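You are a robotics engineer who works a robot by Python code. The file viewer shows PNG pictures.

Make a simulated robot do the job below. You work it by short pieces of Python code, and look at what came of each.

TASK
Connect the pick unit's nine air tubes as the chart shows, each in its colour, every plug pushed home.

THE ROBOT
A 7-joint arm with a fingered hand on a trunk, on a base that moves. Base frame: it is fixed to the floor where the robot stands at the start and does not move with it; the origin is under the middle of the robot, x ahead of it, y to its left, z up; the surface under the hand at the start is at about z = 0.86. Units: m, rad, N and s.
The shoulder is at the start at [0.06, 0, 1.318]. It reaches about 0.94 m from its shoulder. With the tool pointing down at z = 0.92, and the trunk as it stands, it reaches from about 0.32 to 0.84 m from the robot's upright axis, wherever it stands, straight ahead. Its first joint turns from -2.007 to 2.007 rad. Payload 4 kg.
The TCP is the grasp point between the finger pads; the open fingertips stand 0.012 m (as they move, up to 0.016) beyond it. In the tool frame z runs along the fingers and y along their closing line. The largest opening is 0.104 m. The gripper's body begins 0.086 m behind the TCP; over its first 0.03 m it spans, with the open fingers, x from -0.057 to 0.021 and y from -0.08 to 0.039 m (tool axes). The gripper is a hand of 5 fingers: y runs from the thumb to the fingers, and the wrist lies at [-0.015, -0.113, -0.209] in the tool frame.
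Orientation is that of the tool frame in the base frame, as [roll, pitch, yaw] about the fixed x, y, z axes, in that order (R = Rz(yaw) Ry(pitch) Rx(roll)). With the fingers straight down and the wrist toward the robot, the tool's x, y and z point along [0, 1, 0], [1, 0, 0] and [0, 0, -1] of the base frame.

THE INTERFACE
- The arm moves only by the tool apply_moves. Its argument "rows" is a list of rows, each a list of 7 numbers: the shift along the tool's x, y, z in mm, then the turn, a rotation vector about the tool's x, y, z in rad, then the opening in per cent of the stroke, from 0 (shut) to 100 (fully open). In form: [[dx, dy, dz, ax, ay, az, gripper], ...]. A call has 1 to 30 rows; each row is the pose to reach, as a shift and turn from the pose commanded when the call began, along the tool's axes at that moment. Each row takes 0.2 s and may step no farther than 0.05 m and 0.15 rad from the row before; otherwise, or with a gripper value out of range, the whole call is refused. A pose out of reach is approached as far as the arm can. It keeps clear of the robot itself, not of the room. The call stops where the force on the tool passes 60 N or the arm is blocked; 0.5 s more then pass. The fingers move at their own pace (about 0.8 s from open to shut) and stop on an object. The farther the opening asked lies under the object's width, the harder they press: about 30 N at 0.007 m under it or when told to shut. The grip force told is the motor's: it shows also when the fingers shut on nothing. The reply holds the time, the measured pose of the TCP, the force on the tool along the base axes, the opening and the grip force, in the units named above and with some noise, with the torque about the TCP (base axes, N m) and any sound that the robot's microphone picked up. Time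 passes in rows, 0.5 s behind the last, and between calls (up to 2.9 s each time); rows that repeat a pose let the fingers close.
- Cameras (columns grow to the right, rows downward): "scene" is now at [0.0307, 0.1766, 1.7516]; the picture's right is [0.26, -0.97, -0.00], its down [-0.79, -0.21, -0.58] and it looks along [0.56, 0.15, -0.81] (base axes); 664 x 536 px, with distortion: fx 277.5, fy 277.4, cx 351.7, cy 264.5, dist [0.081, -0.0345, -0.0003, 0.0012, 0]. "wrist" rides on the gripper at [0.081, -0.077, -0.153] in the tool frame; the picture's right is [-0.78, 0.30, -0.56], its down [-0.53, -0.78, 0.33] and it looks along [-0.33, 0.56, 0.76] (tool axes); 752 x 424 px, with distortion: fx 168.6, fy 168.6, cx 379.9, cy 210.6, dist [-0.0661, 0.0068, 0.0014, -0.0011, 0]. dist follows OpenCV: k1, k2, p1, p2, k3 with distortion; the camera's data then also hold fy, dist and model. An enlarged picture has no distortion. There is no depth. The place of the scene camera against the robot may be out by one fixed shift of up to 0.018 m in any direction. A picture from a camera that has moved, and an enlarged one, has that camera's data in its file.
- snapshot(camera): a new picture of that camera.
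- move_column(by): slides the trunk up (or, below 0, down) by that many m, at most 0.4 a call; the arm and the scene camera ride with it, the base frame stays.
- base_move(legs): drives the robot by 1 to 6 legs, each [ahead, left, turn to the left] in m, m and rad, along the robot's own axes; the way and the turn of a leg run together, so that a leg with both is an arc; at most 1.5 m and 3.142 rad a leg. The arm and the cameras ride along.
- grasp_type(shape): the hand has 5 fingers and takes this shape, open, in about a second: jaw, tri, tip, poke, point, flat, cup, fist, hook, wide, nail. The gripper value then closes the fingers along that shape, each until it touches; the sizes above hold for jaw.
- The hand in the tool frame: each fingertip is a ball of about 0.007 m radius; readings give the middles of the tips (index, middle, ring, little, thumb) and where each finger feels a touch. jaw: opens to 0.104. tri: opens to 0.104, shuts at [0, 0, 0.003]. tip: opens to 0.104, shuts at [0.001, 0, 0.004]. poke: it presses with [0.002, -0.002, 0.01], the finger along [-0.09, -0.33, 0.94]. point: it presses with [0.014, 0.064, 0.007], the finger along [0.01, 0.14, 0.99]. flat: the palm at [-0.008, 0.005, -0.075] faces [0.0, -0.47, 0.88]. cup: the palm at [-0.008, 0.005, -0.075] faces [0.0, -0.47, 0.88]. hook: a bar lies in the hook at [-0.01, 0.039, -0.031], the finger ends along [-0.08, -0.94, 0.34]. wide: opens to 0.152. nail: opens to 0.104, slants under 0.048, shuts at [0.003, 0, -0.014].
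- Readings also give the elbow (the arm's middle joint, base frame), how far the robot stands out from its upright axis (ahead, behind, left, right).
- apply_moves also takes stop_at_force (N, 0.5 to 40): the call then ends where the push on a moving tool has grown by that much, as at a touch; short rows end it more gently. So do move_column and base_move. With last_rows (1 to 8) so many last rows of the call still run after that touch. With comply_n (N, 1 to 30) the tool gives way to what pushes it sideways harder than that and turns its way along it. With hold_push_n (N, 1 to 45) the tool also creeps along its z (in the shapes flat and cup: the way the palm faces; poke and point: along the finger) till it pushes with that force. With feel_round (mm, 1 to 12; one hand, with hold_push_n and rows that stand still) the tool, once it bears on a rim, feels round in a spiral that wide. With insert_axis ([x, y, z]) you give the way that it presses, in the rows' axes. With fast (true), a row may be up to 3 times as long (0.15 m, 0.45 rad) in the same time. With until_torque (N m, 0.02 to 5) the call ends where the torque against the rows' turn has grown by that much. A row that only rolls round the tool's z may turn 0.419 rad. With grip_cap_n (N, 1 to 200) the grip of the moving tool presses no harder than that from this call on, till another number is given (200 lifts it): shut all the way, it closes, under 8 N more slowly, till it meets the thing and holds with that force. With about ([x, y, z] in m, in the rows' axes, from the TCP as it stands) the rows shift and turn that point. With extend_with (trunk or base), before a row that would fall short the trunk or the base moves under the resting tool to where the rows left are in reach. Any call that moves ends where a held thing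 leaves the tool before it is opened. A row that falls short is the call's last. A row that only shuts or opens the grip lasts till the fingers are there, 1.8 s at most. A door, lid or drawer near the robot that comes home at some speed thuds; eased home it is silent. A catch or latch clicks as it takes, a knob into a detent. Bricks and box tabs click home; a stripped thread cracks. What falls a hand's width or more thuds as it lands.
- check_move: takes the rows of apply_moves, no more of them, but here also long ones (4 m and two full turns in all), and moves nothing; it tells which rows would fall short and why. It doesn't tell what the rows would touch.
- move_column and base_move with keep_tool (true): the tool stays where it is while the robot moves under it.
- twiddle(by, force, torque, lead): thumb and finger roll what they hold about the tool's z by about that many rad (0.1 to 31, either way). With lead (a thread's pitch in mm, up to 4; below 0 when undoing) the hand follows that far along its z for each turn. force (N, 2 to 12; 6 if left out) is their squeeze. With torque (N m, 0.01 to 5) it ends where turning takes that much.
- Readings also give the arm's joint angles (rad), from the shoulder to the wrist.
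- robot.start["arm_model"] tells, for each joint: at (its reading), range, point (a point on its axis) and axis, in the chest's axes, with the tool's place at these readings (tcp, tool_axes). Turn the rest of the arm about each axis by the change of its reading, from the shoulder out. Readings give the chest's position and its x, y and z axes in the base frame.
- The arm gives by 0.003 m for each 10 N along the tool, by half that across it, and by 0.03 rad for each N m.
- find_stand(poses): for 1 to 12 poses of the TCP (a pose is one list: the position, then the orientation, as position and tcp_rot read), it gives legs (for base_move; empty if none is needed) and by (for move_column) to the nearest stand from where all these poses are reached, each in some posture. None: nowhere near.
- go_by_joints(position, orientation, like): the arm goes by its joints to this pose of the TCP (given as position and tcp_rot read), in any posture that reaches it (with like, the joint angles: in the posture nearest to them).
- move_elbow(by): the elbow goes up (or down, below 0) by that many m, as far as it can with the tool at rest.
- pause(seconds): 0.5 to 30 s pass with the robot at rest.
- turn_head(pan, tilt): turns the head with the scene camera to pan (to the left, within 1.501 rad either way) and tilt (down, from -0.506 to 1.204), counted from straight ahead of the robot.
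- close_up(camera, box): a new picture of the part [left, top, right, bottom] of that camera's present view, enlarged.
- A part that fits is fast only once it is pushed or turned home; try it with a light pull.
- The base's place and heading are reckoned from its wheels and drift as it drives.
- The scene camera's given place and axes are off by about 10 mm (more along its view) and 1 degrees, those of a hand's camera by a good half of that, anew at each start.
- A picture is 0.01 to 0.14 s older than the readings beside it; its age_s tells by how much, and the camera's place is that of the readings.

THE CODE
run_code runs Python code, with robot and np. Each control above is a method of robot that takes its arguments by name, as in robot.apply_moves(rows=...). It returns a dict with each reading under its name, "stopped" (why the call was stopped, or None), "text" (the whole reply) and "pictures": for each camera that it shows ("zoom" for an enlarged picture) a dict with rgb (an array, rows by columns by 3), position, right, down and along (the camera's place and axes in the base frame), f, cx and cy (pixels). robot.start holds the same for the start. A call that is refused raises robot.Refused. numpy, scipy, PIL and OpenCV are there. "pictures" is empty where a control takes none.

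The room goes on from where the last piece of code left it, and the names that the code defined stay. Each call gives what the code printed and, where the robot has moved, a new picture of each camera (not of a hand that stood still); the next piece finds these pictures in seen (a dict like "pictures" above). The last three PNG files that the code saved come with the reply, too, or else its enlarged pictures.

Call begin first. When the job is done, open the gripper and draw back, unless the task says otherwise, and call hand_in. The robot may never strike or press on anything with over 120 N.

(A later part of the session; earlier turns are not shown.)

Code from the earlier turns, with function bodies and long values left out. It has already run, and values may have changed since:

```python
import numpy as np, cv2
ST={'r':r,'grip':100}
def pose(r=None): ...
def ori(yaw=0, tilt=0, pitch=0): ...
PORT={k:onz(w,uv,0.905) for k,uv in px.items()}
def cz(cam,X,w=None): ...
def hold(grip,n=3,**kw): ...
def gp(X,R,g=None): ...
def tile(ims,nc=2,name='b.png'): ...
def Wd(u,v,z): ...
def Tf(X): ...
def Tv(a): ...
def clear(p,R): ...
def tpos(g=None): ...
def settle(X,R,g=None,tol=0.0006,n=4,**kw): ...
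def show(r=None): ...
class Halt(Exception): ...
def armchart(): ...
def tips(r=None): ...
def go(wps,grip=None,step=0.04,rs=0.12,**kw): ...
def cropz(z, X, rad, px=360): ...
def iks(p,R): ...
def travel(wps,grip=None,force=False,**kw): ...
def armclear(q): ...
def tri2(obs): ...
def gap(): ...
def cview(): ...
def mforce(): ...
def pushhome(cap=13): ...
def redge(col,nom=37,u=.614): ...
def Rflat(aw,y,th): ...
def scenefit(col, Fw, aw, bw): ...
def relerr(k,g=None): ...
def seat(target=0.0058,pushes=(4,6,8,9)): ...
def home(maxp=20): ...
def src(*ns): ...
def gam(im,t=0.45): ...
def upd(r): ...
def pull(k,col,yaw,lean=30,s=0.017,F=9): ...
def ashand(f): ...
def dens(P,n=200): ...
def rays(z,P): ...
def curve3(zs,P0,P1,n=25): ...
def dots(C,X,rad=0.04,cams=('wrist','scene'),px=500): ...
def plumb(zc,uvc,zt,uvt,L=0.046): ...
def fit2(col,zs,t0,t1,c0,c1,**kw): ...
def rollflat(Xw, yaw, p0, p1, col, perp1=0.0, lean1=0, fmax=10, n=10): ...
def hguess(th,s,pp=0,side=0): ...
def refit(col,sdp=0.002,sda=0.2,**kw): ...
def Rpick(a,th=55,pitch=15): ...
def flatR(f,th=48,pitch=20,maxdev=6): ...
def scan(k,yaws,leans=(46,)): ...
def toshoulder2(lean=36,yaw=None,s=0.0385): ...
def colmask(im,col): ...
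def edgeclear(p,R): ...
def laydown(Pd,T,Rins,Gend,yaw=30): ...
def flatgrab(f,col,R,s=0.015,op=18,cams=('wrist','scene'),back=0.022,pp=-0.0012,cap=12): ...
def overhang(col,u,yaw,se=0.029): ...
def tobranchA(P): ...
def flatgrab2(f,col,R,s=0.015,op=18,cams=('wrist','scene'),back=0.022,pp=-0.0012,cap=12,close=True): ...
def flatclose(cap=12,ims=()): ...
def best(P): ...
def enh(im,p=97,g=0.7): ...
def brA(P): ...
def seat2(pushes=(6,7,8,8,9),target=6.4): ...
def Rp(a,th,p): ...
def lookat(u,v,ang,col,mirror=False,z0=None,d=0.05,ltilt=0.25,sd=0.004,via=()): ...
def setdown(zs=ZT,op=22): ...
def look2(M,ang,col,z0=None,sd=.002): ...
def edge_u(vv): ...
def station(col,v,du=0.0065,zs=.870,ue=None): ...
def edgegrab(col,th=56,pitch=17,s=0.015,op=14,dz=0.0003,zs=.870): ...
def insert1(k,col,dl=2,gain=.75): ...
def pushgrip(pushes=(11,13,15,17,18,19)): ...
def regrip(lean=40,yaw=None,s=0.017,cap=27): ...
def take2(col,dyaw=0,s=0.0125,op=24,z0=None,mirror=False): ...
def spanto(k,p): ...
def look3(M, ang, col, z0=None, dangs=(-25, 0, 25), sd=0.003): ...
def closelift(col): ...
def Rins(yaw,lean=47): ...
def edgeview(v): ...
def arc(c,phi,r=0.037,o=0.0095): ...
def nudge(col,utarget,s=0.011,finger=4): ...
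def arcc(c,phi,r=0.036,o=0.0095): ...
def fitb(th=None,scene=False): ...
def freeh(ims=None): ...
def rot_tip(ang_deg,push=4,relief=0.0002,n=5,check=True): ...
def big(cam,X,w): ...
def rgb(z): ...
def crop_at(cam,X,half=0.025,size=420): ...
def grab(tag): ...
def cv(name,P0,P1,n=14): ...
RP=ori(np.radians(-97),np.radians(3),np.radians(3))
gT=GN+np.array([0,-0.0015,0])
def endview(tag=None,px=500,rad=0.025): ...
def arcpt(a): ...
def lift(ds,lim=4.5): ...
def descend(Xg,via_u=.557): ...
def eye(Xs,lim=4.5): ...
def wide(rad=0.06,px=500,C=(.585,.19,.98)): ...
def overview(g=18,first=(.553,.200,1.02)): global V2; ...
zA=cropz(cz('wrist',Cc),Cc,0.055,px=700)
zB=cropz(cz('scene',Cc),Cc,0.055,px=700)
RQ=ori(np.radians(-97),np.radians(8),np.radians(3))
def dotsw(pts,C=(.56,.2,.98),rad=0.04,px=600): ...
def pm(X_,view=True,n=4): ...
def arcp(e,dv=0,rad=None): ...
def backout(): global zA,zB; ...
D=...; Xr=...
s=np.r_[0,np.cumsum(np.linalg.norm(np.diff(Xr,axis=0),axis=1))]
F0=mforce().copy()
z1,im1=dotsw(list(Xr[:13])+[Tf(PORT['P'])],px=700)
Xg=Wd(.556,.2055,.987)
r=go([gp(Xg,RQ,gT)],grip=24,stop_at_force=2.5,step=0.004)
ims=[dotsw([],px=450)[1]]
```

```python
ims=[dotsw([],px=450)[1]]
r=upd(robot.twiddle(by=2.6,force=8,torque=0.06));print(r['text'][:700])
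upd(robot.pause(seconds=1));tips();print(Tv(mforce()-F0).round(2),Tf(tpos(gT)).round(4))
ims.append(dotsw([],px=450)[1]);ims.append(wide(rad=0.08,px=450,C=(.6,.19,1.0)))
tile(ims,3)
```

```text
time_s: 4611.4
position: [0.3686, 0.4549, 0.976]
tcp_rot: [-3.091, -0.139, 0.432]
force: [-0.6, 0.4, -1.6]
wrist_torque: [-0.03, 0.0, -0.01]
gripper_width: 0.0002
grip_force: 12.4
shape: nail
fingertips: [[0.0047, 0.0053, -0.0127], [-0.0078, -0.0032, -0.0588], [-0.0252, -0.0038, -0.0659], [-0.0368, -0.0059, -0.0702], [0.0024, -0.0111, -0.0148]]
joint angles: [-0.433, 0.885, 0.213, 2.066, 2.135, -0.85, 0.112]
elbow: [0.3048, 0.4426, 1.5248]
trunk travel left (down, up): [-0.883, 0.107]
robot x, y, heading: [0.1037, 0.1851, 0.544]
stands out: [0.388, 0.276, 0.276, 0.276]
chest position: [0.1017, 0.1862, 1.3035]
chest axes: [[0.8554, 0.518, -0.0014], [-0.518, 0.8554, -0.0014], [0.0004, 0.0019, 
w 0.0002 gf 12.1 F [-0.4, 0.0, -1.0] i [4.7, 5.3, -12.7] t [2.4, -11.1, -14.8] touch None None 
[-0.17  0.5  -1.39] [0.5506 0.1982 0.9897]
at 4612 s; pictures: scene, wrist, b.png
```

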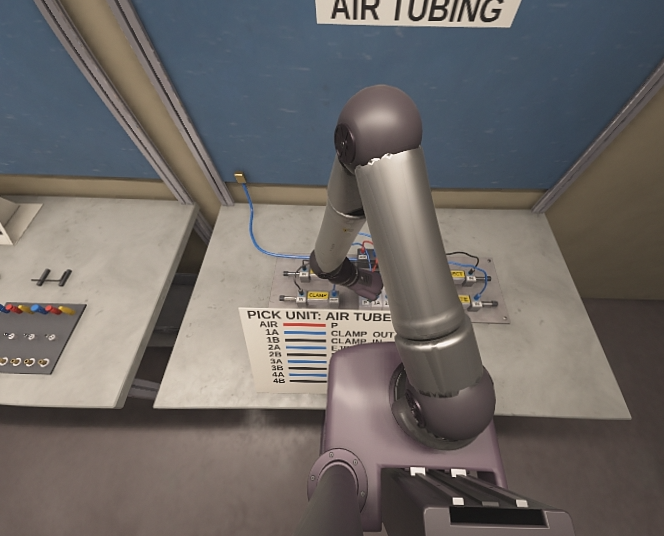

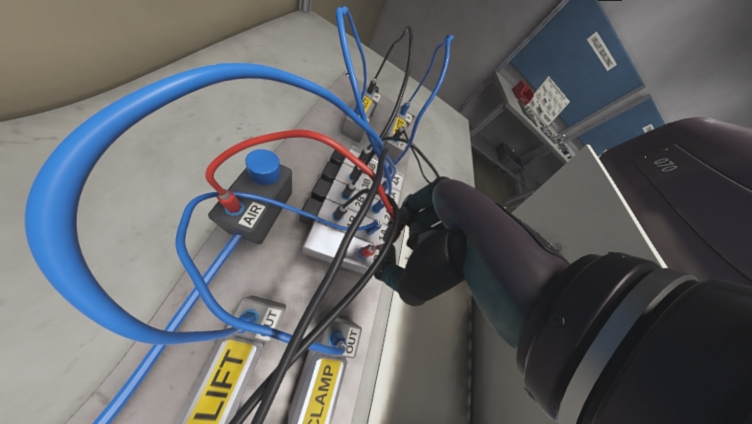

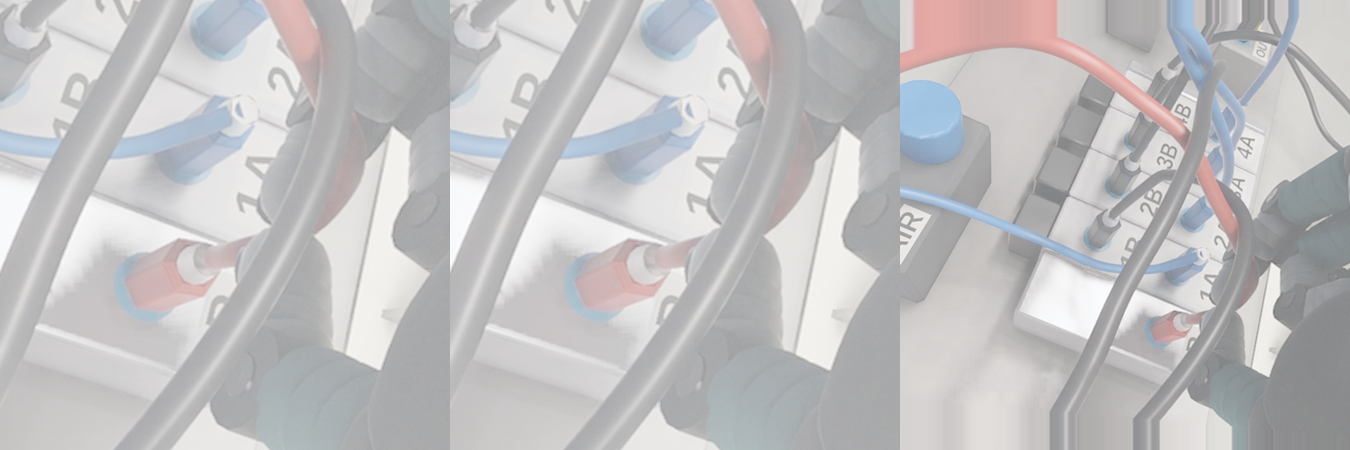

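```python
print(r['text'][700:]);print(r['stopped'])
for yaw in (-97,-120,-140,-160,-180):
    Rr=ori(np.radians(yaw),np.radians(4),np.radians(6));P=gp(Wd(.551,.198,.990),Rr,gT);S=[q for q in iks(*P) if q[5]<0 and q[4]>0]
    q=min(S,key=lambda q:abs(q[2]-.2)) if S else None
    print(yaw,'cam',Tf(P[0]+Rr@[0.081,-0.077,-0.153]).round(3),'wrist',Tf(P[0]+Rr@[-0.015,-0.113,-0.209]).round(3),clear(*P),None if q is None else (np.round(q,2),armclear(q)))
for yaw in (-80,-65,-50):
    Rr=ori(np.radians(yaw),np.radians(0),np.radians(18));P=gp(Wd(.551,.198,.990),Rr,gT);S=[q for q in iks(*P) if q[5]<0 and q[4]>0]
    q=min(S,key=lambda q:abs(q[2]-.2)) if S else None
    print(yaw,'cam',Tf(P[0]+Rr@[0.081,-0.077,-0.153]).round(3),'wrist',Tf(P[0]+Rr@[-0.015,-0.113,-0.209]).round(3),clear(*P),None if q is None else (np.round(q,2),armclear(q)))
```

```text
1.0]]
head pan, tilt: [0.0, 1.052]
fingers rolled: 0.0
strokes: 0
stopped: thumb and finger are shut, and hold nothing between them
thumb and finger are shut, and hold nothing between them
-97 cam [0.626 0.25  1.141] wrist [0.53  0.292 1.193] {'chart': 0.052, 'wall': 0.307, 'table': 0.12, 'unit': 0.064, 'plugs': 0.028} (array([-0.58,  0.85, -0.  ,  2.06,  2.4 , -0.69, -0.17]), (array([0.462, 0.25 , 1.534]), np.float64(0.063)))
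-120 cam [0.64  0.217 1.141] wrist [0.568 0.293 1.193] {'chart': 0.062, 'wall': 0.291, 'table': 0.12, 'unit': 0.064, 'plugs': 0.031} (array([-0.5 ,  0.88,  0.03,  1.95,  2.67, -0.82, -0.1 ]), (array([0.478, 0.235, 1.527]), np.float64(0.095)))
-140 cam [0.641 0.185 1.141] wrist [0.6   0.281 1.193] {'chart': 0.067, 'wall': 0.289, 'table': 0.12, 'unit': 0.064, 'plugs': 0.031} (array([-0.41,  0.9 ,  0.05,  1.88,  2.86, -0.9 ,  0.01]), (array([0.493, 0.216, 1.52 ]), np.float64(0.123)))
-160 cam [0.631 0.155 1.141] wrist [0.625 0.259 1.193] {'chart': 0.076, 'wall': 0.29, 'table': 0.12, 'unit': 0.064, 'plugs': 0.031} (array([-0.19,  0.93,  0.23,  1.83,  2.86, -0.97,  0.28]), (array([0.518, 0.16 , 1.511]), np.float64(0.146)))
-180 cam [0.612 0.13  1.141] wrist [0.642 0.23  1.193] {'chart': 0.085, 'wall': 0.273, 'table': 0.12, 'unit': 0.064, 'plugs': 0.031} (array([ 0.02,  0.98,  0.4 ,  1.8 ,  2.86, -0.97,  0.55]), (array([0.531, 0.101, 1.499]), np.float64(0.161)))
-80 cam [0.623 0.24  1.145] wrist [0.525 0.24  1.209] {'chart': 0.053, 'wall': 0.311, 'table': 0.113, 'unit': 0.057, 'plugs': 0.021} (array([-0.33,  0.78,  0.12,  2.17,  2.14, -0.49, -0.37]), (array([0.475, 0.186, 1.552]), np.float64(0.071)))
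-65 cam [0.609 0.257 1.145] wrist [0.515 0.232 1.209] {'chart': 0.049, 'wall': 0.326, 'table': 0.113, 'unit': 0.057, 'plugs': 0.024} (array([-0.34,  0.77,  0.1 ,  2.21,  1.93, -0.43, -0.41]), (array([0.472, 0.188, 1.554]), np.float64(0.064)))
-50 cam [0.592 0.27  1.145] wrist [0.508 0.222 1.209] {'chart': 0.047, 'wall': 0.344, 'table': 0.113, 'unit': 0.057, 'plugs': 0.027} (array([-0.28,  0.77,  0.14,  2.24,  1.63, -0.41, -0.41]), (array([0.475, 0.173, 1.555]), np.float64(0.059)))
at 4612 s; pictures: none, as the robot has not moved
```

```python
XT=np.array([.551,.198,.990])
def Ryaw(y,t=7,p_=4): return ori(np.radians(y),np.radians(t),np.radians(p_))
def twist(yaws,grip=0,X_=None,view=True):
    for y in yaws:
        r=go([gp(Wd(*(XT if X_ is None else X_)),Ryaw(y),gT)],grip=grip,step=0.004,rs=0.06,stop_at_force=3.5);hold(grip,3);f=Tv(mforce()-F0)
        print(y,'STOP '+r['stopped'][:60] if r['stopped'] else '',f.round(2),'gap %.1f'%gap(),Tf(tpos(gT)).round(4),np.round(ST['r']['joint angles'],2),armchart())
        if view: ims.append(dotsw([],px=450)[1])
        if r['stopped'] or np.linalg.norm(f)>4.5: return False
    return True
ims=[]
twist((-117,-137,-157))
tile(ims,3)
```

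```text
-117  [-0.1  -0.32 -0.77] gap 16.7 [0.5509 0.1991 0.9889] [-0.33  0.91  0.27  1.96  2.38 -0.94  0.15] 0.081
-137  [ 0.44  0.13 -0.33] gap 16.7 [0.5509 0.1973 0.9902] [-0.26  0.94  0.29  1.87  2.57 -1.01  0.25] 0.115
-157  [-0.09  0.05 -0.97] gap 16.7 [0.5512 0.1979 0.9896] [-0.04  1.    0.47  1.81  2.6  -1.09  0.48] 0.143
at 4619 s; pictures: scene, wrist, b.png
```

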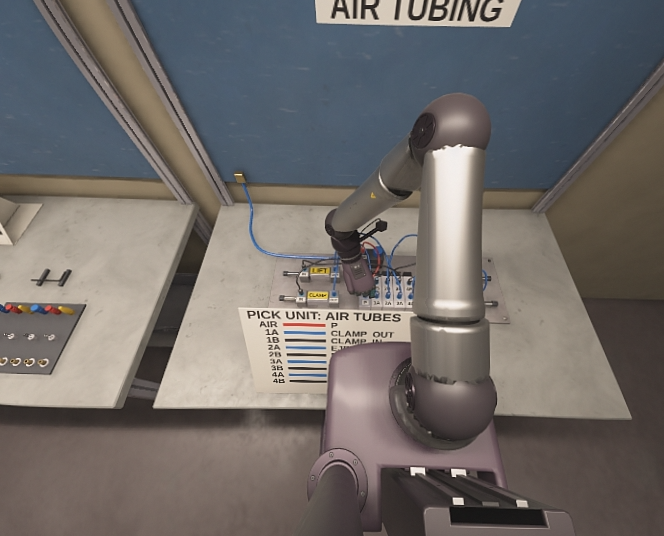

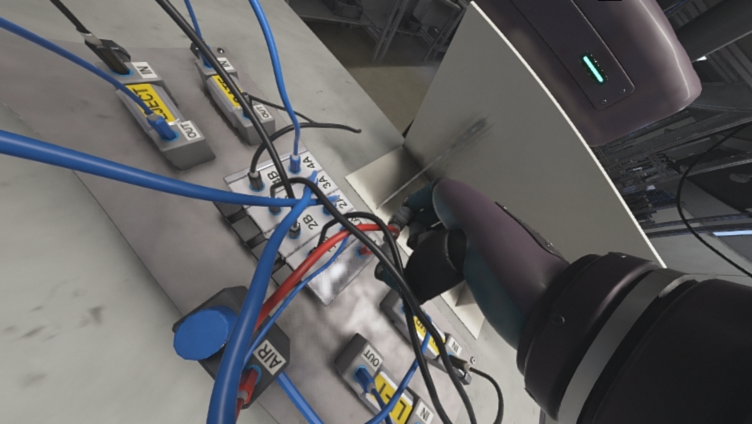

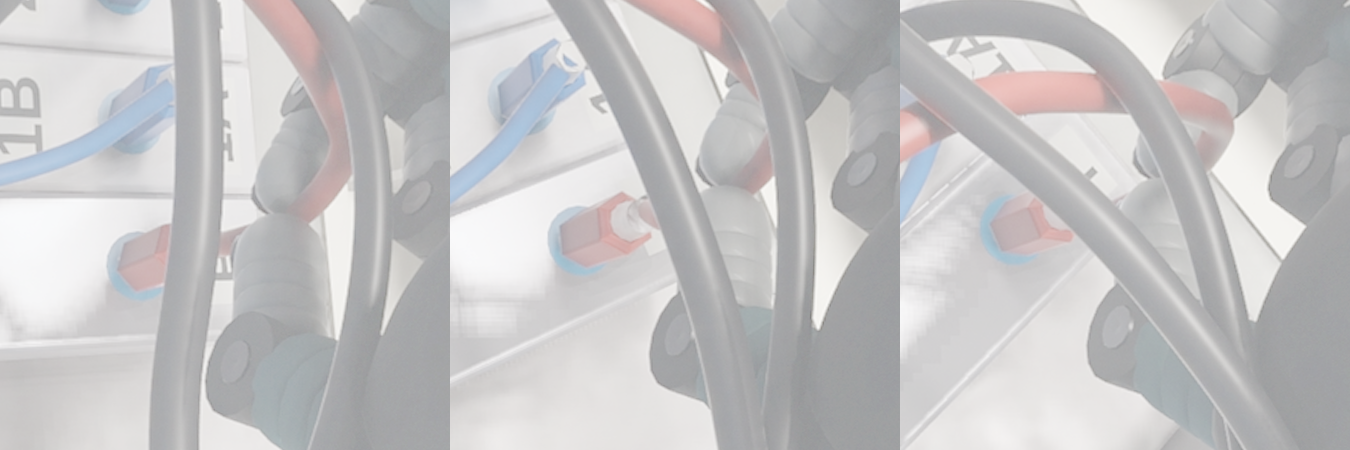

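```python
ims=[]
ok=twist((-175,))
upd(robot.pause(seconds=2))
hold(8,5);print(Tv(mforce()-F0).round(2));ims.append(dotsw([],px=450)[1])
hold(20,5);upd(robot.pause(seconds=2));print(Tv(mforce()-F0).round(2));ims.append(dotsw([],px=450)[1])
tile(ims,3)
```

```text
-175  [-0.05  0.57 -0.49] gap 16.7 [0.5507 0.1987 0.9898] [ 0.14  1.08  0.63  1.78  2.58 -1.11  0.75] 0.159
[-0.34 -0.   -0.38]
[-0.33 -0.27 -0.21]
at 4629 s; pictures: scene, wrist, b.png
```

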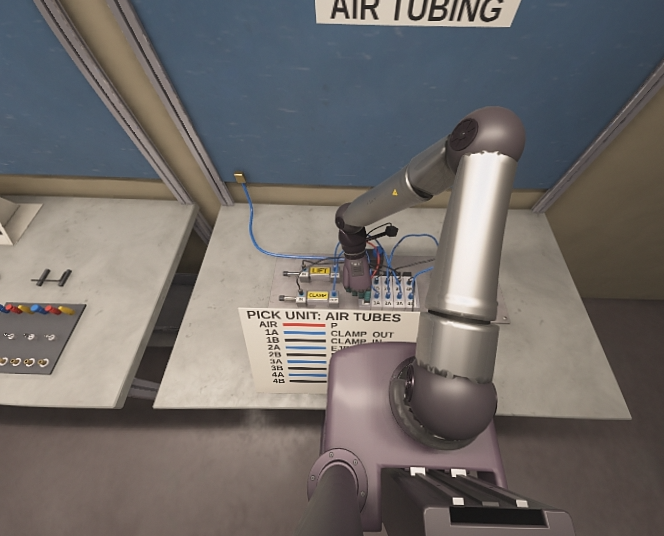

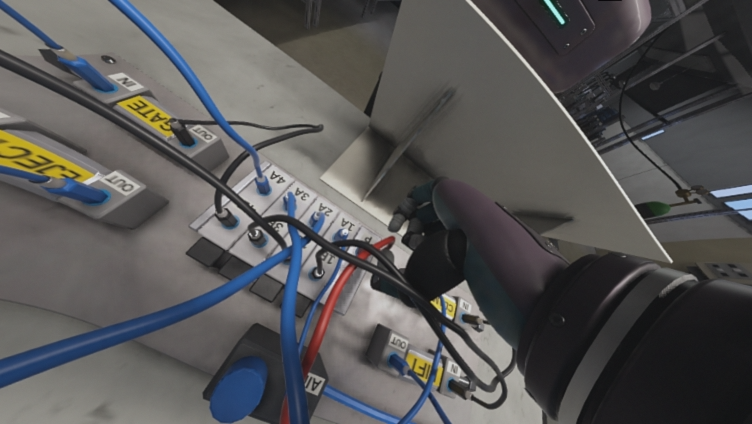

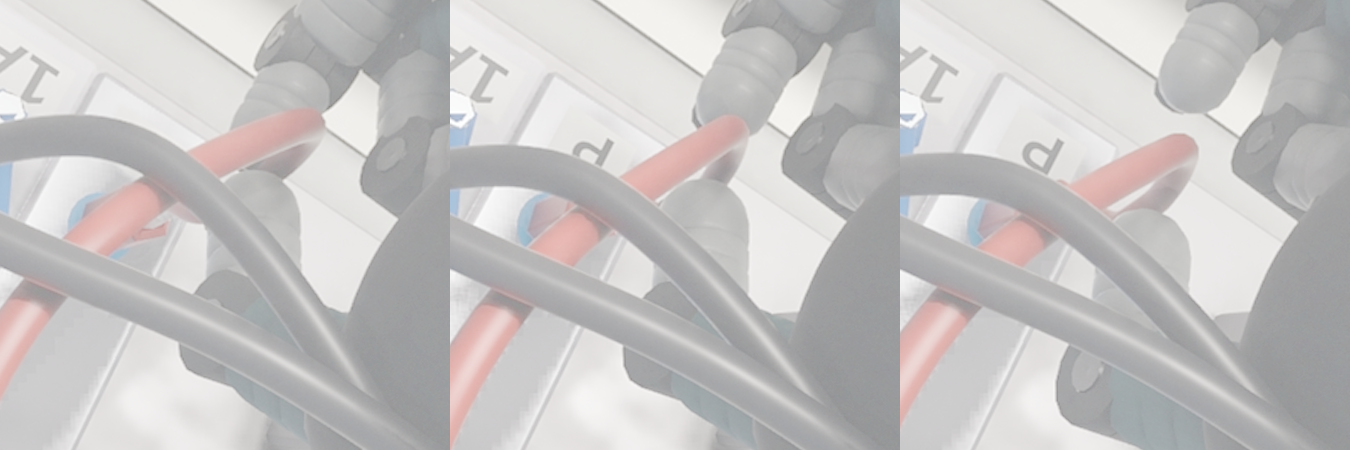

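```python
ims=[]
hold(26,3)
twist((-150,),grip=26,view=False);twist((-130,-100),grip=26)
r=go([gp(Wd(.541,.2,.991),RQ,gT)],grip=26,step=0.004,stop_at_force=3);upd(robot.pause(seconds=1));ims.append(dotsw([],px=450)[1])
tile(ims,3)
```

```text
-150  [ 0.11 -0.08 -0.15] gap 42.1 [0.5496 0.1977 0.9889] [ 0.06  1.07  0.63  1.83  2.39 -1.17  0.56] 0.133
-130  [-0.21 -0.23 -0.05] gap 42.1 [0.5509 0.1989 0.992 ] [ 0.    1.04  0.63  1.9   2.22 -1.18  0.42] 0.104
-100  [-0.27 -0.26 -0.07] gap 42.1 [0.5513 0.1988 0.9887] [-0.08  1.    0.6   2.06  1.91 -1.11  0.26] 0.053
at 4640 s; pictures: scene, wrist, b.png
```

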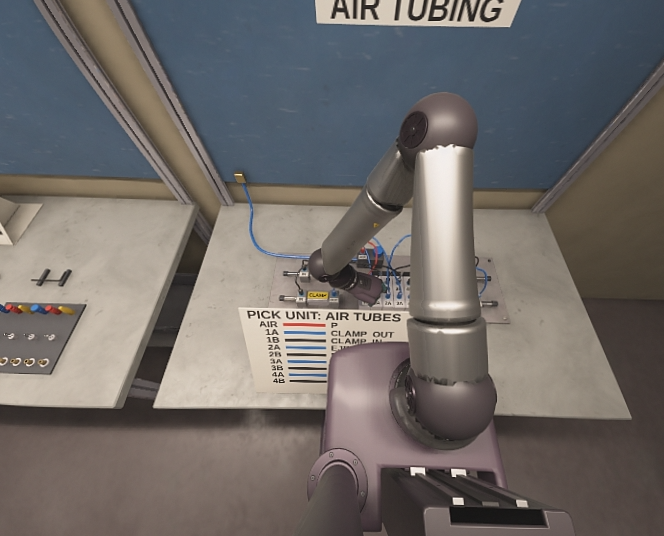

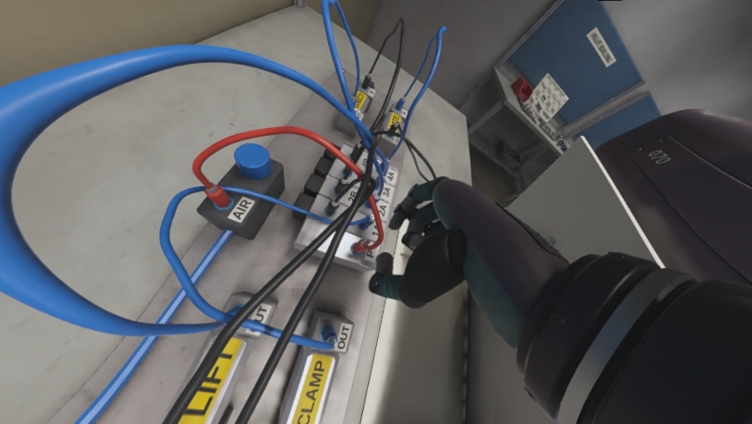

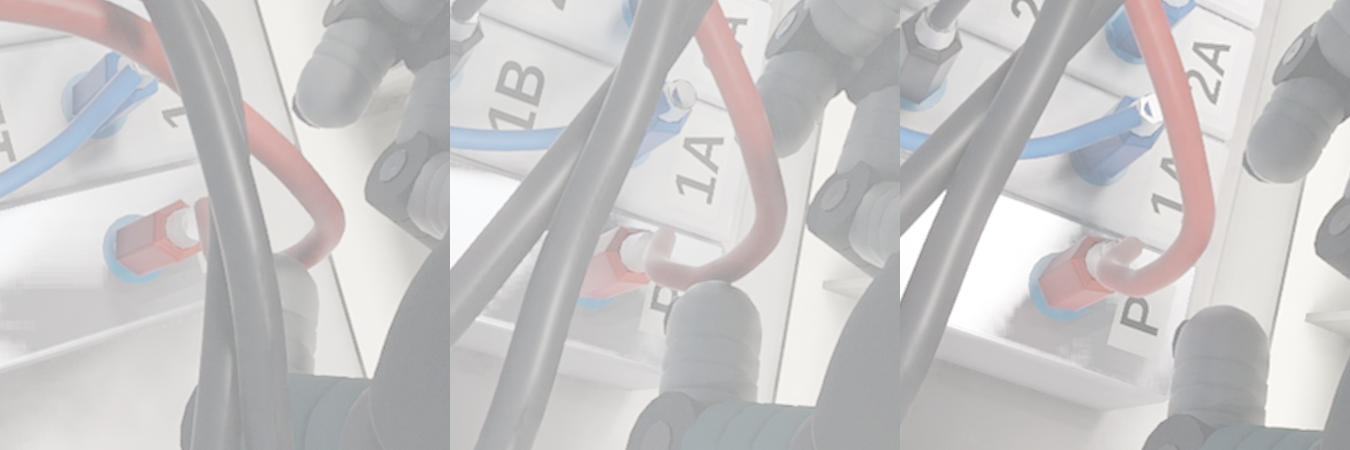

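```python
za,ia=dotsw([Tf(PORT['P'])],px=700)
r=go([gp(Wd(.528,.225,1.0),Ryaw(-120),gT)],grip=30,step=0.004,rs=0.06,stop_at_force=3);print(r['stopped'],clear(*pose()));upd(robot.pause(seconds=1))
zb,ib=dotsw([Tf(PORT['P'])],px=700)
Cc=Wd(.56,.2,.98);zs_=cropz(cz('scene',Cc),Cc,0.04,px=700)
tile([ia,ib,zs_['rgb']],3)
```

```text
None {'chart': 0.035, 'wall': 0.319, 'table': 0.133, 'unit': 0.077, 'plugs': 0.05}
at 4643 s; pictures: scene, wrist
```

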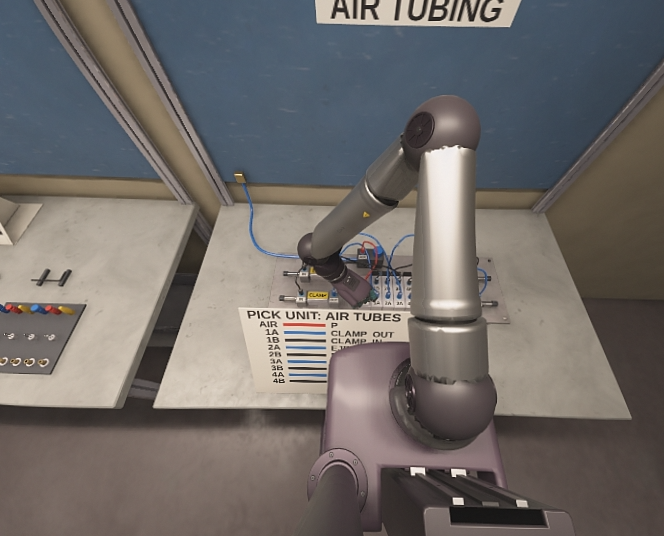

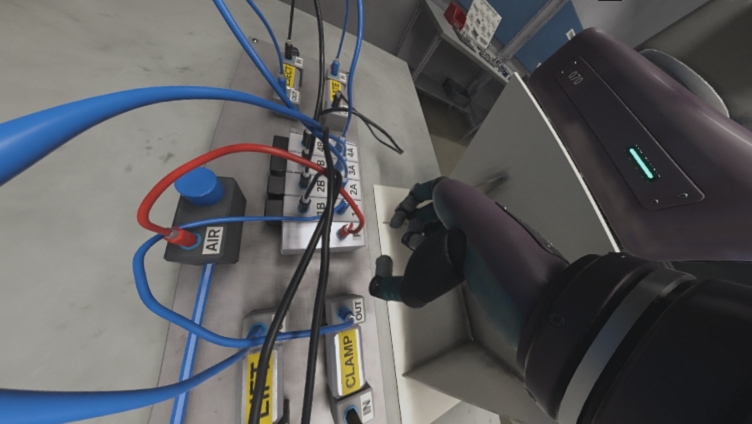

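```python
tile([ia,ib],2)
```

```text
at 4643 s; pictures: b.png
```

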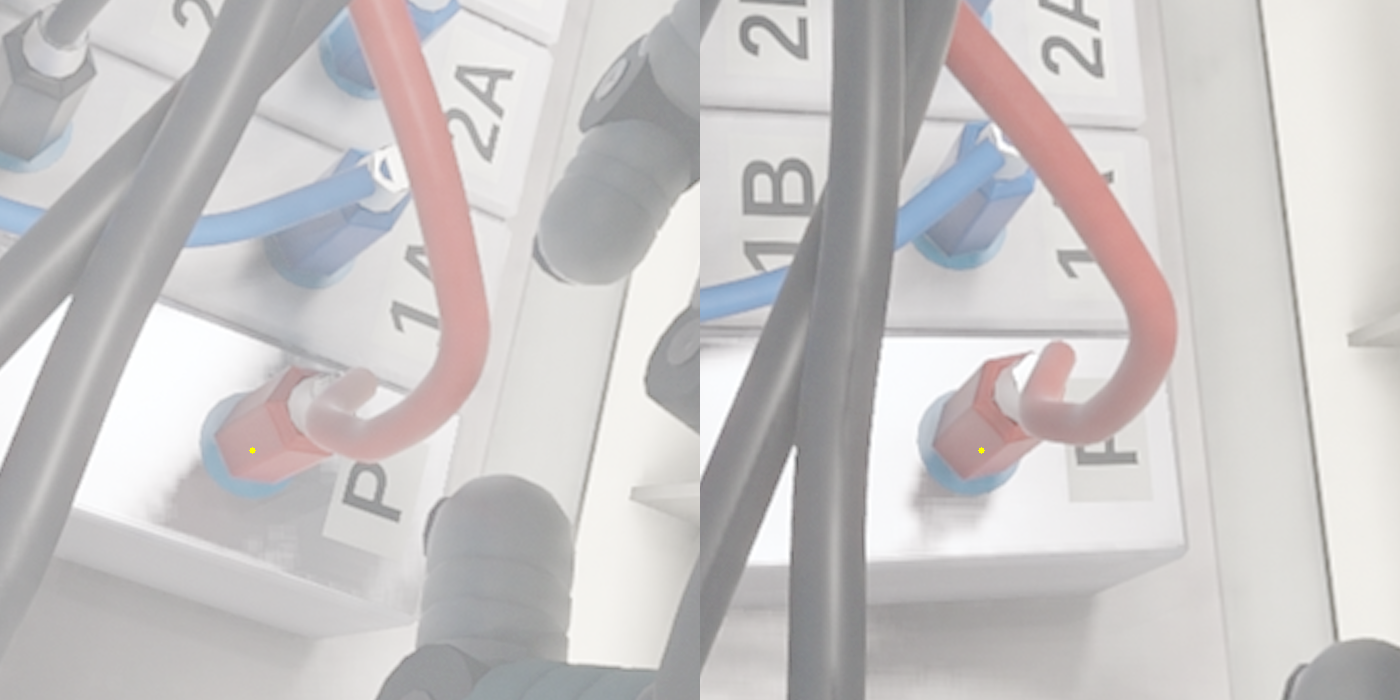

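```python
for X_,y in (((.532,.22,1.06),-110),((.545,.22,1.13),-97)):
    r=go([gp(Wd(*X_),Ryaw(y),gT)],grip=30,stop_at_force=3,step=0.008,rs=0.06)
    if r['stopped']: show();raise Halt(r['stopped'])
r=go([gp(Wd(.56,.36,1.16),RP)],grip=22,stop_at_force=3,step=0.015);upd(robot.pause(seconds=0.5));show()
Cc=Wd(.56,.198,.98)
zA=cropz(cz('wrist',Cc),Cc,0.055,px=700);zB=cropz(cz('scene',Cc),Cc,0.055,px=700)
tile([zA['rgb'],zB['rgb']],2)
```

```text
G [0.5572 0.3587 1.1613] F [-0.4, -0.4, 0.7] elbow [0.488 0.171 1.543] arm-chart 0.205 q [-0.255, 0.815, 0.901, 1.676, 2.332, -1.609, -0.005]
at 4656 s; pictures: scene, wrist, b.png
```

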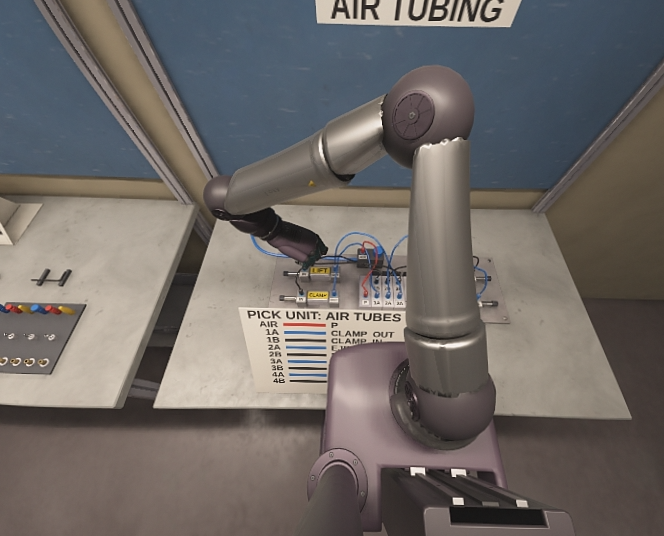

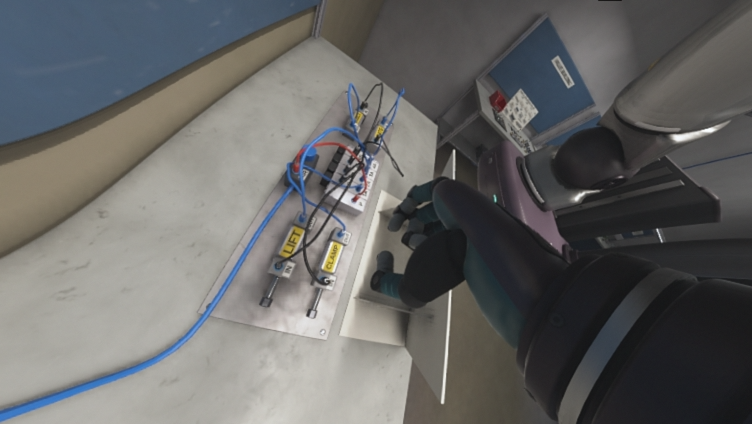

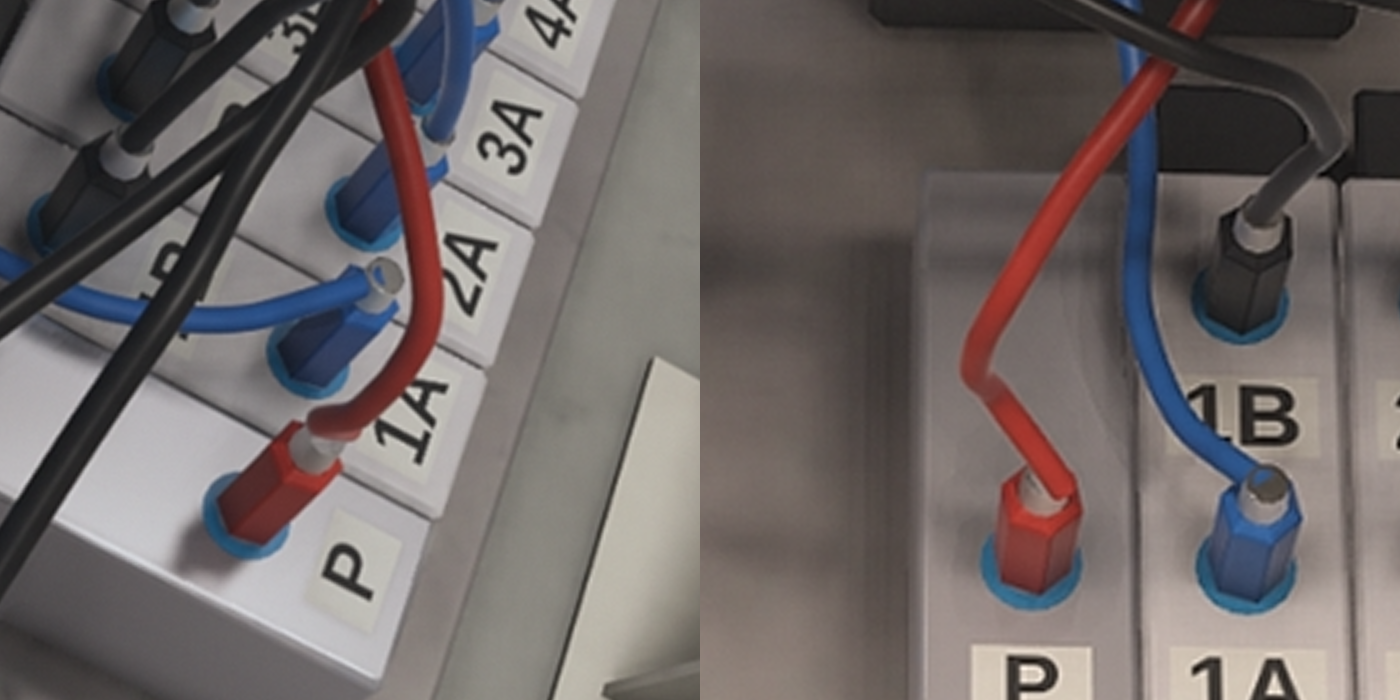

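```python
Xr,D=curve3([zA,zB],[(320,418),(350,410),(385,385),(415,345),(427,290),(420,210),(402,130),(378,50)],[(285,385),(272,365),(285,325),(325,250),(380,170),(440,95),(490,20)],n=14)
s=np.r_[0,np.cumsum(np.linalg.norm(np.diff(Xr,axis=0),axis=1))]
print(np.c_[Xr.round(4),(D*1000).round(1),(s*1000).round(0)])
print('ring P',Tf(tri2([(zA,(245,515)),(zB,(330,568))])).round(4),'tip',Tf(tri2([(zA,(352,432)),(zB,(366,494))])).round(4))
travel([gp(Wd(.54,.25,1.15),RQ,gT),gp(Wd(.538,.206,1.11),RQ,gT)],grip=24,stop_at_force=4,step=0.02)
for X_ in ((.538,.206,1.04),(.539,.207,.988)):
    r=go([gp(Wd(*X_),RQ,gT)],grip=24,stop_at_force=3,step=0.008)
    if r['stopped']: show();raise Halt(r['stopped'])
upd(robot.pause(seconds=2));show();F0=mforce().copy()
z1,im1=dotsw(list(Xr[:13])+[Tf(PORT['P'])],px=700);tile([im1],1)
```

```text
[[ 0.5599  0.2101  0.9773  0.      0.    ]
 [ 0.5574  0.2103  0.9841  0.      7.    ]
 [ 0.5563  0.2099  0.9914  0.     15.    ]
 [ 0.556   0.2088  0.9984  0.1    22.    ]
 [ 0.5568  0.2074  1.0047  0.     28.    ]
 [ 0.5588  0.2055  1.0102  0.1    34.    ]
 [ 0.5614  0.2033  1.0145  0.     40.    ]
 [ 0.5643  0.2009  1.0179  0.     45.    ]
 [ 0.5674  0.1983  1.0206  0.     50.    ]
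 [ 0.5705  0.1956  1.023   0.1    55.    ]
 [ 0.5737  0.1928  1.0249  0.     59.    ]
 [ 0.5769  0.19    1.0268  0.1    64.    ]
 [ 0.5802  0.1872  1.0285  0.     69.    ]
 [ 0.5836  0.1845  1.0302  0.1    73.    ]]
ring P [0.5514 0.1965 0.9145] tip [0.5479 0.1935 0.9519]
G [0.54   0.2054 0.99  ] F [1.2, -0.1, -0.1] elbow [0.538 0.138 1.486] arm-chart 0.039 q [-0.108, 1.019, 0.621, 2.077, 1.873, -1.143, 0.307]
at 4672 s; pictures: scene, wrist, b.png
```

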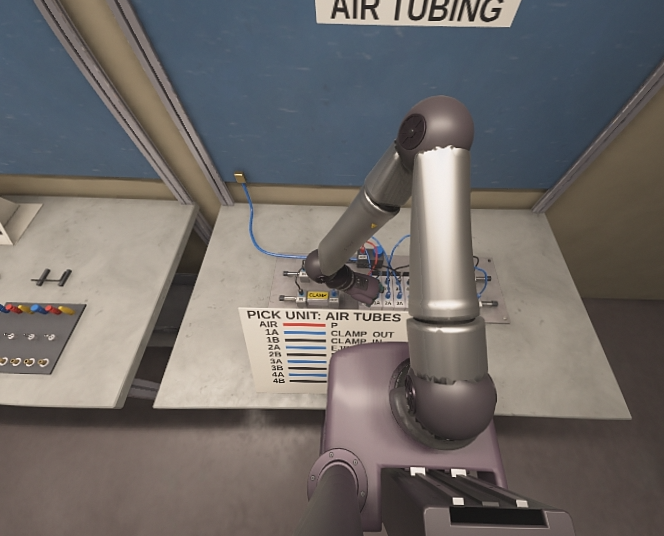

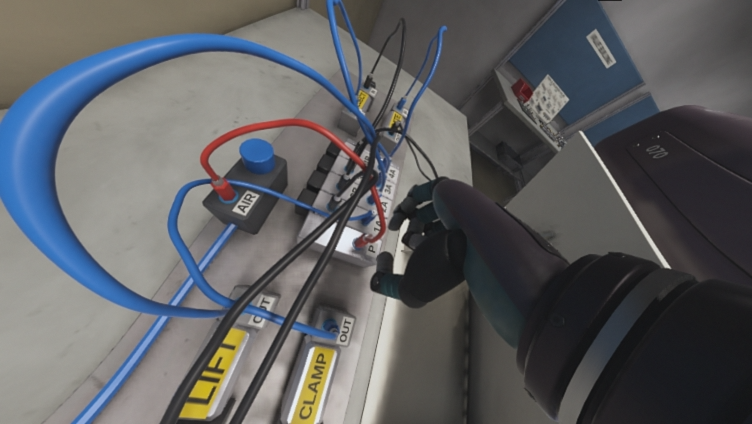

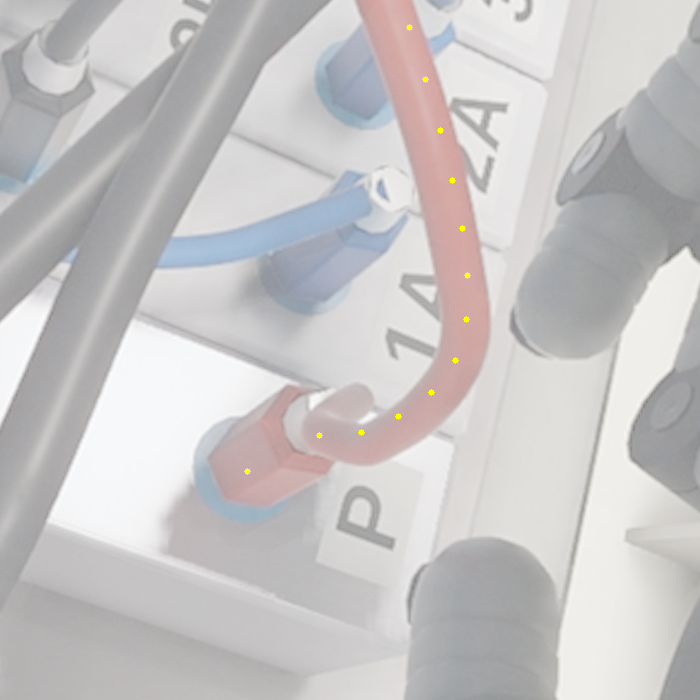

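```python
Xg=Wd(.5568,.209,.988)
r=go([gp(Xg,RQ,gT)],grip=24,stop_at_force=2.5,step=0.004);print(r['stopped'])
settle(Xg,RQ,g=gT,stop_at_force=2.5,tol=0.0008,n=2);print(Tf(tpos(gT)).round(4))
hold(0,4,grip_cap_n=12);hold(0,3);tips();print(gap(),Tv(mforce()-F0).round(2))
def close(px=330): return dotsw([],C=(.553,.198,.962),rad=0.022,px=px)[1]
ims=[close()]
if gap()>14.5:
    pm((.553,.202,.990),view=False)
    for z_ in (.991,.9925,.994,.9955,.997):
        f,s_=pm((.551,.198,z_),view=False)
        if f[2]<-1.5 or s_: break
    ZT=z_;ims.append(close())
    for dz in (0.002,0.004):
        pm((.551,.198,ZT-dz),view=False,n=6);ims.append(close())
    pm((.551,.198,ZT),view=False)
tile(ims,4)
```

```text
None
[0.5562 0.2097 0.9873]
w 0.0 gf 11.9 F [0.3, -1.4, 0.5] i [4.1, 3.6, -13.5] t [3.0, -11.1, -15.6] touch None None 
14.889929482707434 [ 0.21 -0.37 -0.03]
[0.553 0.202 0.99 ]  [0.12 0.47 0.61] gap 14.9 [0.5519 0.2025 0.9889]
[0.551 0.198 0.991]  [0.1  0.56 0.49] gap 14.9 [0.5526 0.1968 0.991 ]
[0.551  0.198  0.9925]  [ 0.37  0.35 -1.15] gap 14.9 [0.5501 0.1987 0.9918]
[0.551 0.198 0.994]  [ 0.37  0.48 -2.34] gap 14.9 [0.5506 0.1961 0.9934]
[0.551 0.198 0.992]  [ 0.55  0.04 -2.05] gap 14.9 [0.55   0.1978 0.9925]
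[0.551 0.198 0.99 ]  [ 0.51  0.17 -0.63] gap 14.9 [0.5508 0.1977 0.9924]
[0.551 0.198 0.994]  [ 0.69 -0.2  -2.55] gap 14.9 [0.549  0.1993 0.9931]
at 4690 s; pictures: scene, wrist, b.png
```

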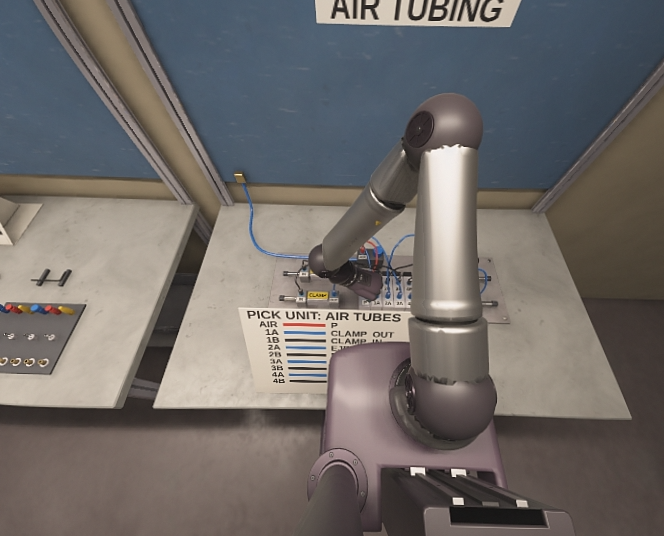

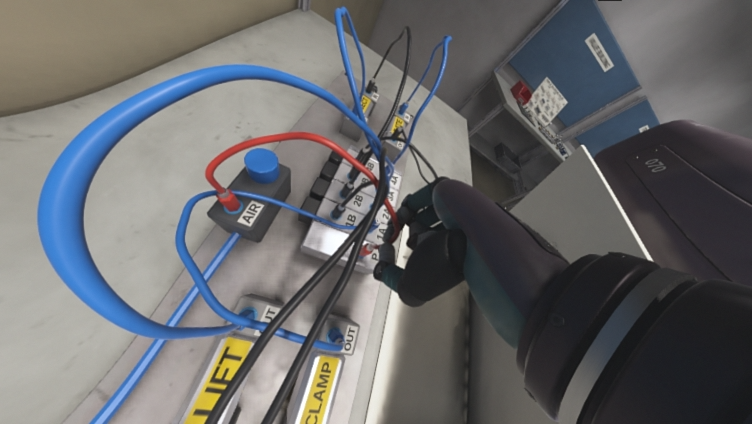

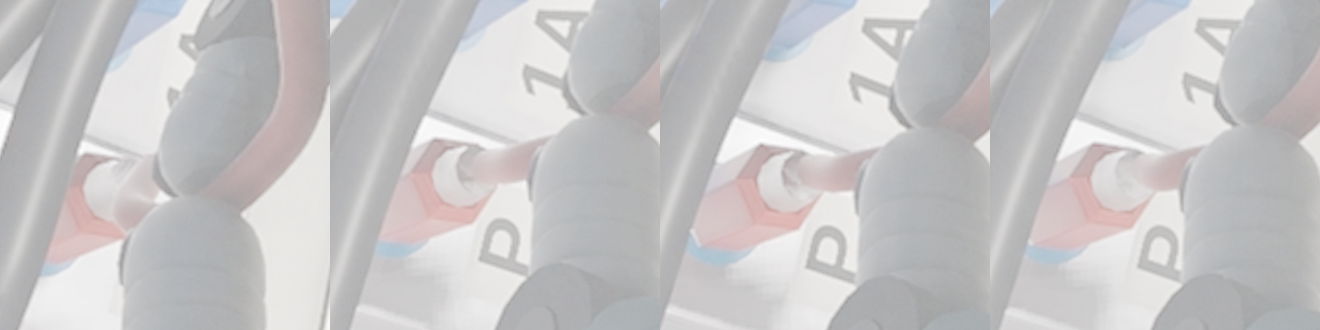

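```python
def Rsafe(y):
    a=np.clip((y+97)/47,0,1);return ori(np.radians(y),np.radians(8-8*a),np.radians(3+15*a))
def at(y,z_,n=5,tag=''):
    P=gp(Wd(.551,.198,z_),Rsafe(y),gT)
    if clear(*P)['chart']<0.025: raise Halt('chart')
    r=go([P],grip=0,step=0.002,rs=0.05,stop_at_force=3.5);hold(0,n);f=Tv(mforce()-F0)
    print(y,z_,'STOP' if r['stopped'] else '',f.round(2),'gap %.1f'%gap(),Tf(tpos(gT)).round(4),ST['r']['wrist_torque'],armchart())
    if r['stopped'] or gap()<13.5: raise Halt('stop')
ims=[]
at(-97,.988);ims.append(close());at(-97,.986);ims.append(close());at(-97,.993)
at(-75,.993,3);at(-50,.993);ims.append(close());at(-50,.988);ims.append(close());at(-50,.986);ims.append(close());at(-50,.993);ims.append(close())
tile(ims,3)
```

```text
-97 0.988  [0.56 0.76 2.14] gap 14.9 [0.5512 0.1986 0.9886] [0.0, -0.01, 0.02] 0.049
-97 0.986  [0.24 1.47 2.9 ] gap 14.9 [0.55   0.1975 0.9874] [0.0, -0.02, -0.01] 0.045
-97 0.993  [ 0.18  0.07 -1.48] gap 14.9 [0.5512 0.1974 0.9902] [0.01, -0.02, 0.02] 0.049
-75 0.993  [ 0.64 -0.74 -3.03] gap 14.9 [0.5497 0.197  0.9926] [-0.04, 0.0, -0.01] 0.047
-50 0.993  [ 0.4  -0.57 -3.18] gap 14.9 [0.551  0.1979 0.9923] [-0.01, -0.07, 0.03] 0.061
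-50 0.988  [0.27 0.52 1.61] gap 14.7 [0.5508 0.1984 0.9878] [0.01, -0.05, 0.01] 0.057
-50 0.986  [0.09 1.07 3.05] gap 14.7 [0.5519 0.1979 0.9861] [0.04, -0.07, 0.02] 0.056
-50 0.993  [ 0.49 -0.48 -2.49] gap 14.8 [0.5518 0.1961 0.9918] [0.0, -0.02, -0.01] 0.061
at 4710 s; pictures: scene, wrist, b.png
```

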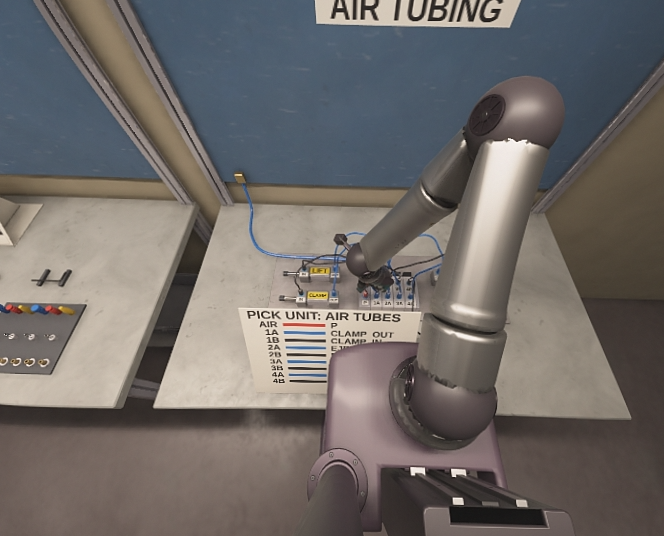

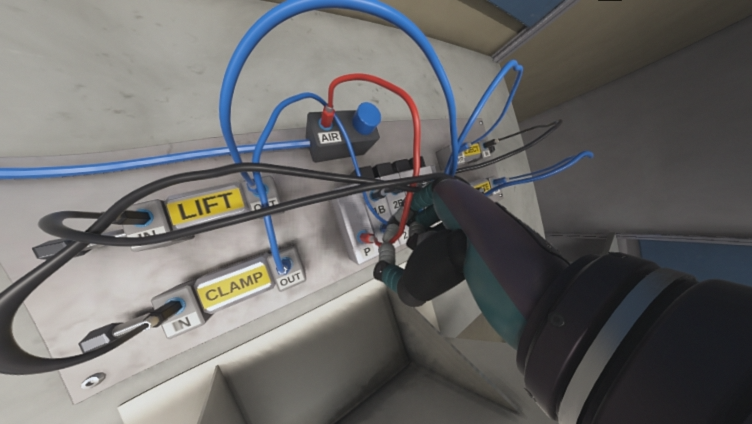

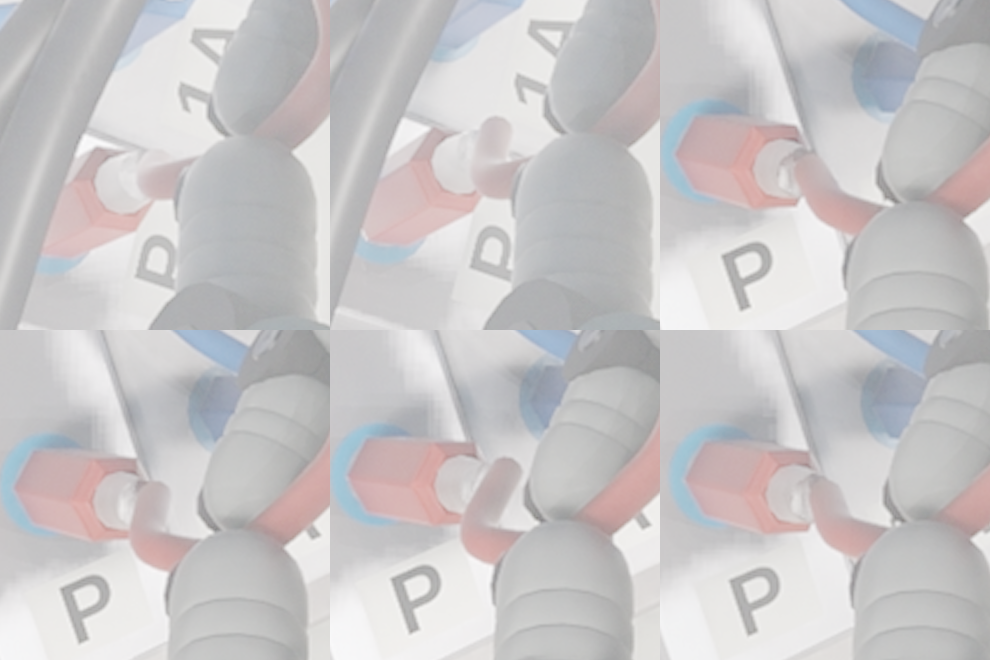

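```python
RV=ori(np.radians(-62),np.radians(0),np.radians(10));print(clear(*gp(Wd(.545,.187,.987),RV,gT)),clear(*gp(Wd(.551,.198,.987),RV,gT)))
def mv(du,dv,z_,n=4,R_=None,view=True):
    R_=RV if R_ is None else R_;P=gp(Wd(.551+du/1000,.198+dv/1000,z_),R_,gT)
    if clear(*P)['chart']<0.02: raise Halt('chart')
    r=go([P],grip=0,step=0.002,rs=0.05,stop_at_force=4);hold(0,n);f=Tv(mforce()-F0)
    print((du,dv,z_),'STOP' if r['stopped'] else '',f.round(2),'gap %.1f'%gap(),Tf(tpos(gT)).round(4),armchart())
    if view: ims.append(close())
    if r['stopped'] or gap()<13.5: tile(ims,3);raise Halt('stop')
    return f
ims=[]
mv(0,0,.9925);mv(-2,-6,.992);mv(-4,-12,.989);mv(-5,-15,.985)
tile(ims,4)
```

```text
{'chart': 0.031, 'wall': 0.346, 'table': -0.019, 'unit': 0.059, 'plugs': 0.024} {'chart': 0.037, 'wall': 0.34, 'table': -0.019, 'unit': 0.059, 'plugs': 0.027}
(0, 0, 0.9925)  [ 0.56 -0.25 -2.06] gap 14.8 [0.5525 0.1998 0.9924] 0.05
(-2, -6, 0.992)  [ 0.73  0.63 -1.36] gap 14.8 [0.5483 0.1925 0.9922] 0.048
(-4, -12, 0.989)  [0.38 0.52 1.03] gap 14.8 [0.5475 0.1861 0.9909] 0.044
(-5, -15, 0.985)  [-0.36 -0.17  1.54] gap 14.6 [0.5448 0.1837 0.986 ] 0.04
at 4718 s; pictures: scene, wrist, b.png
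```

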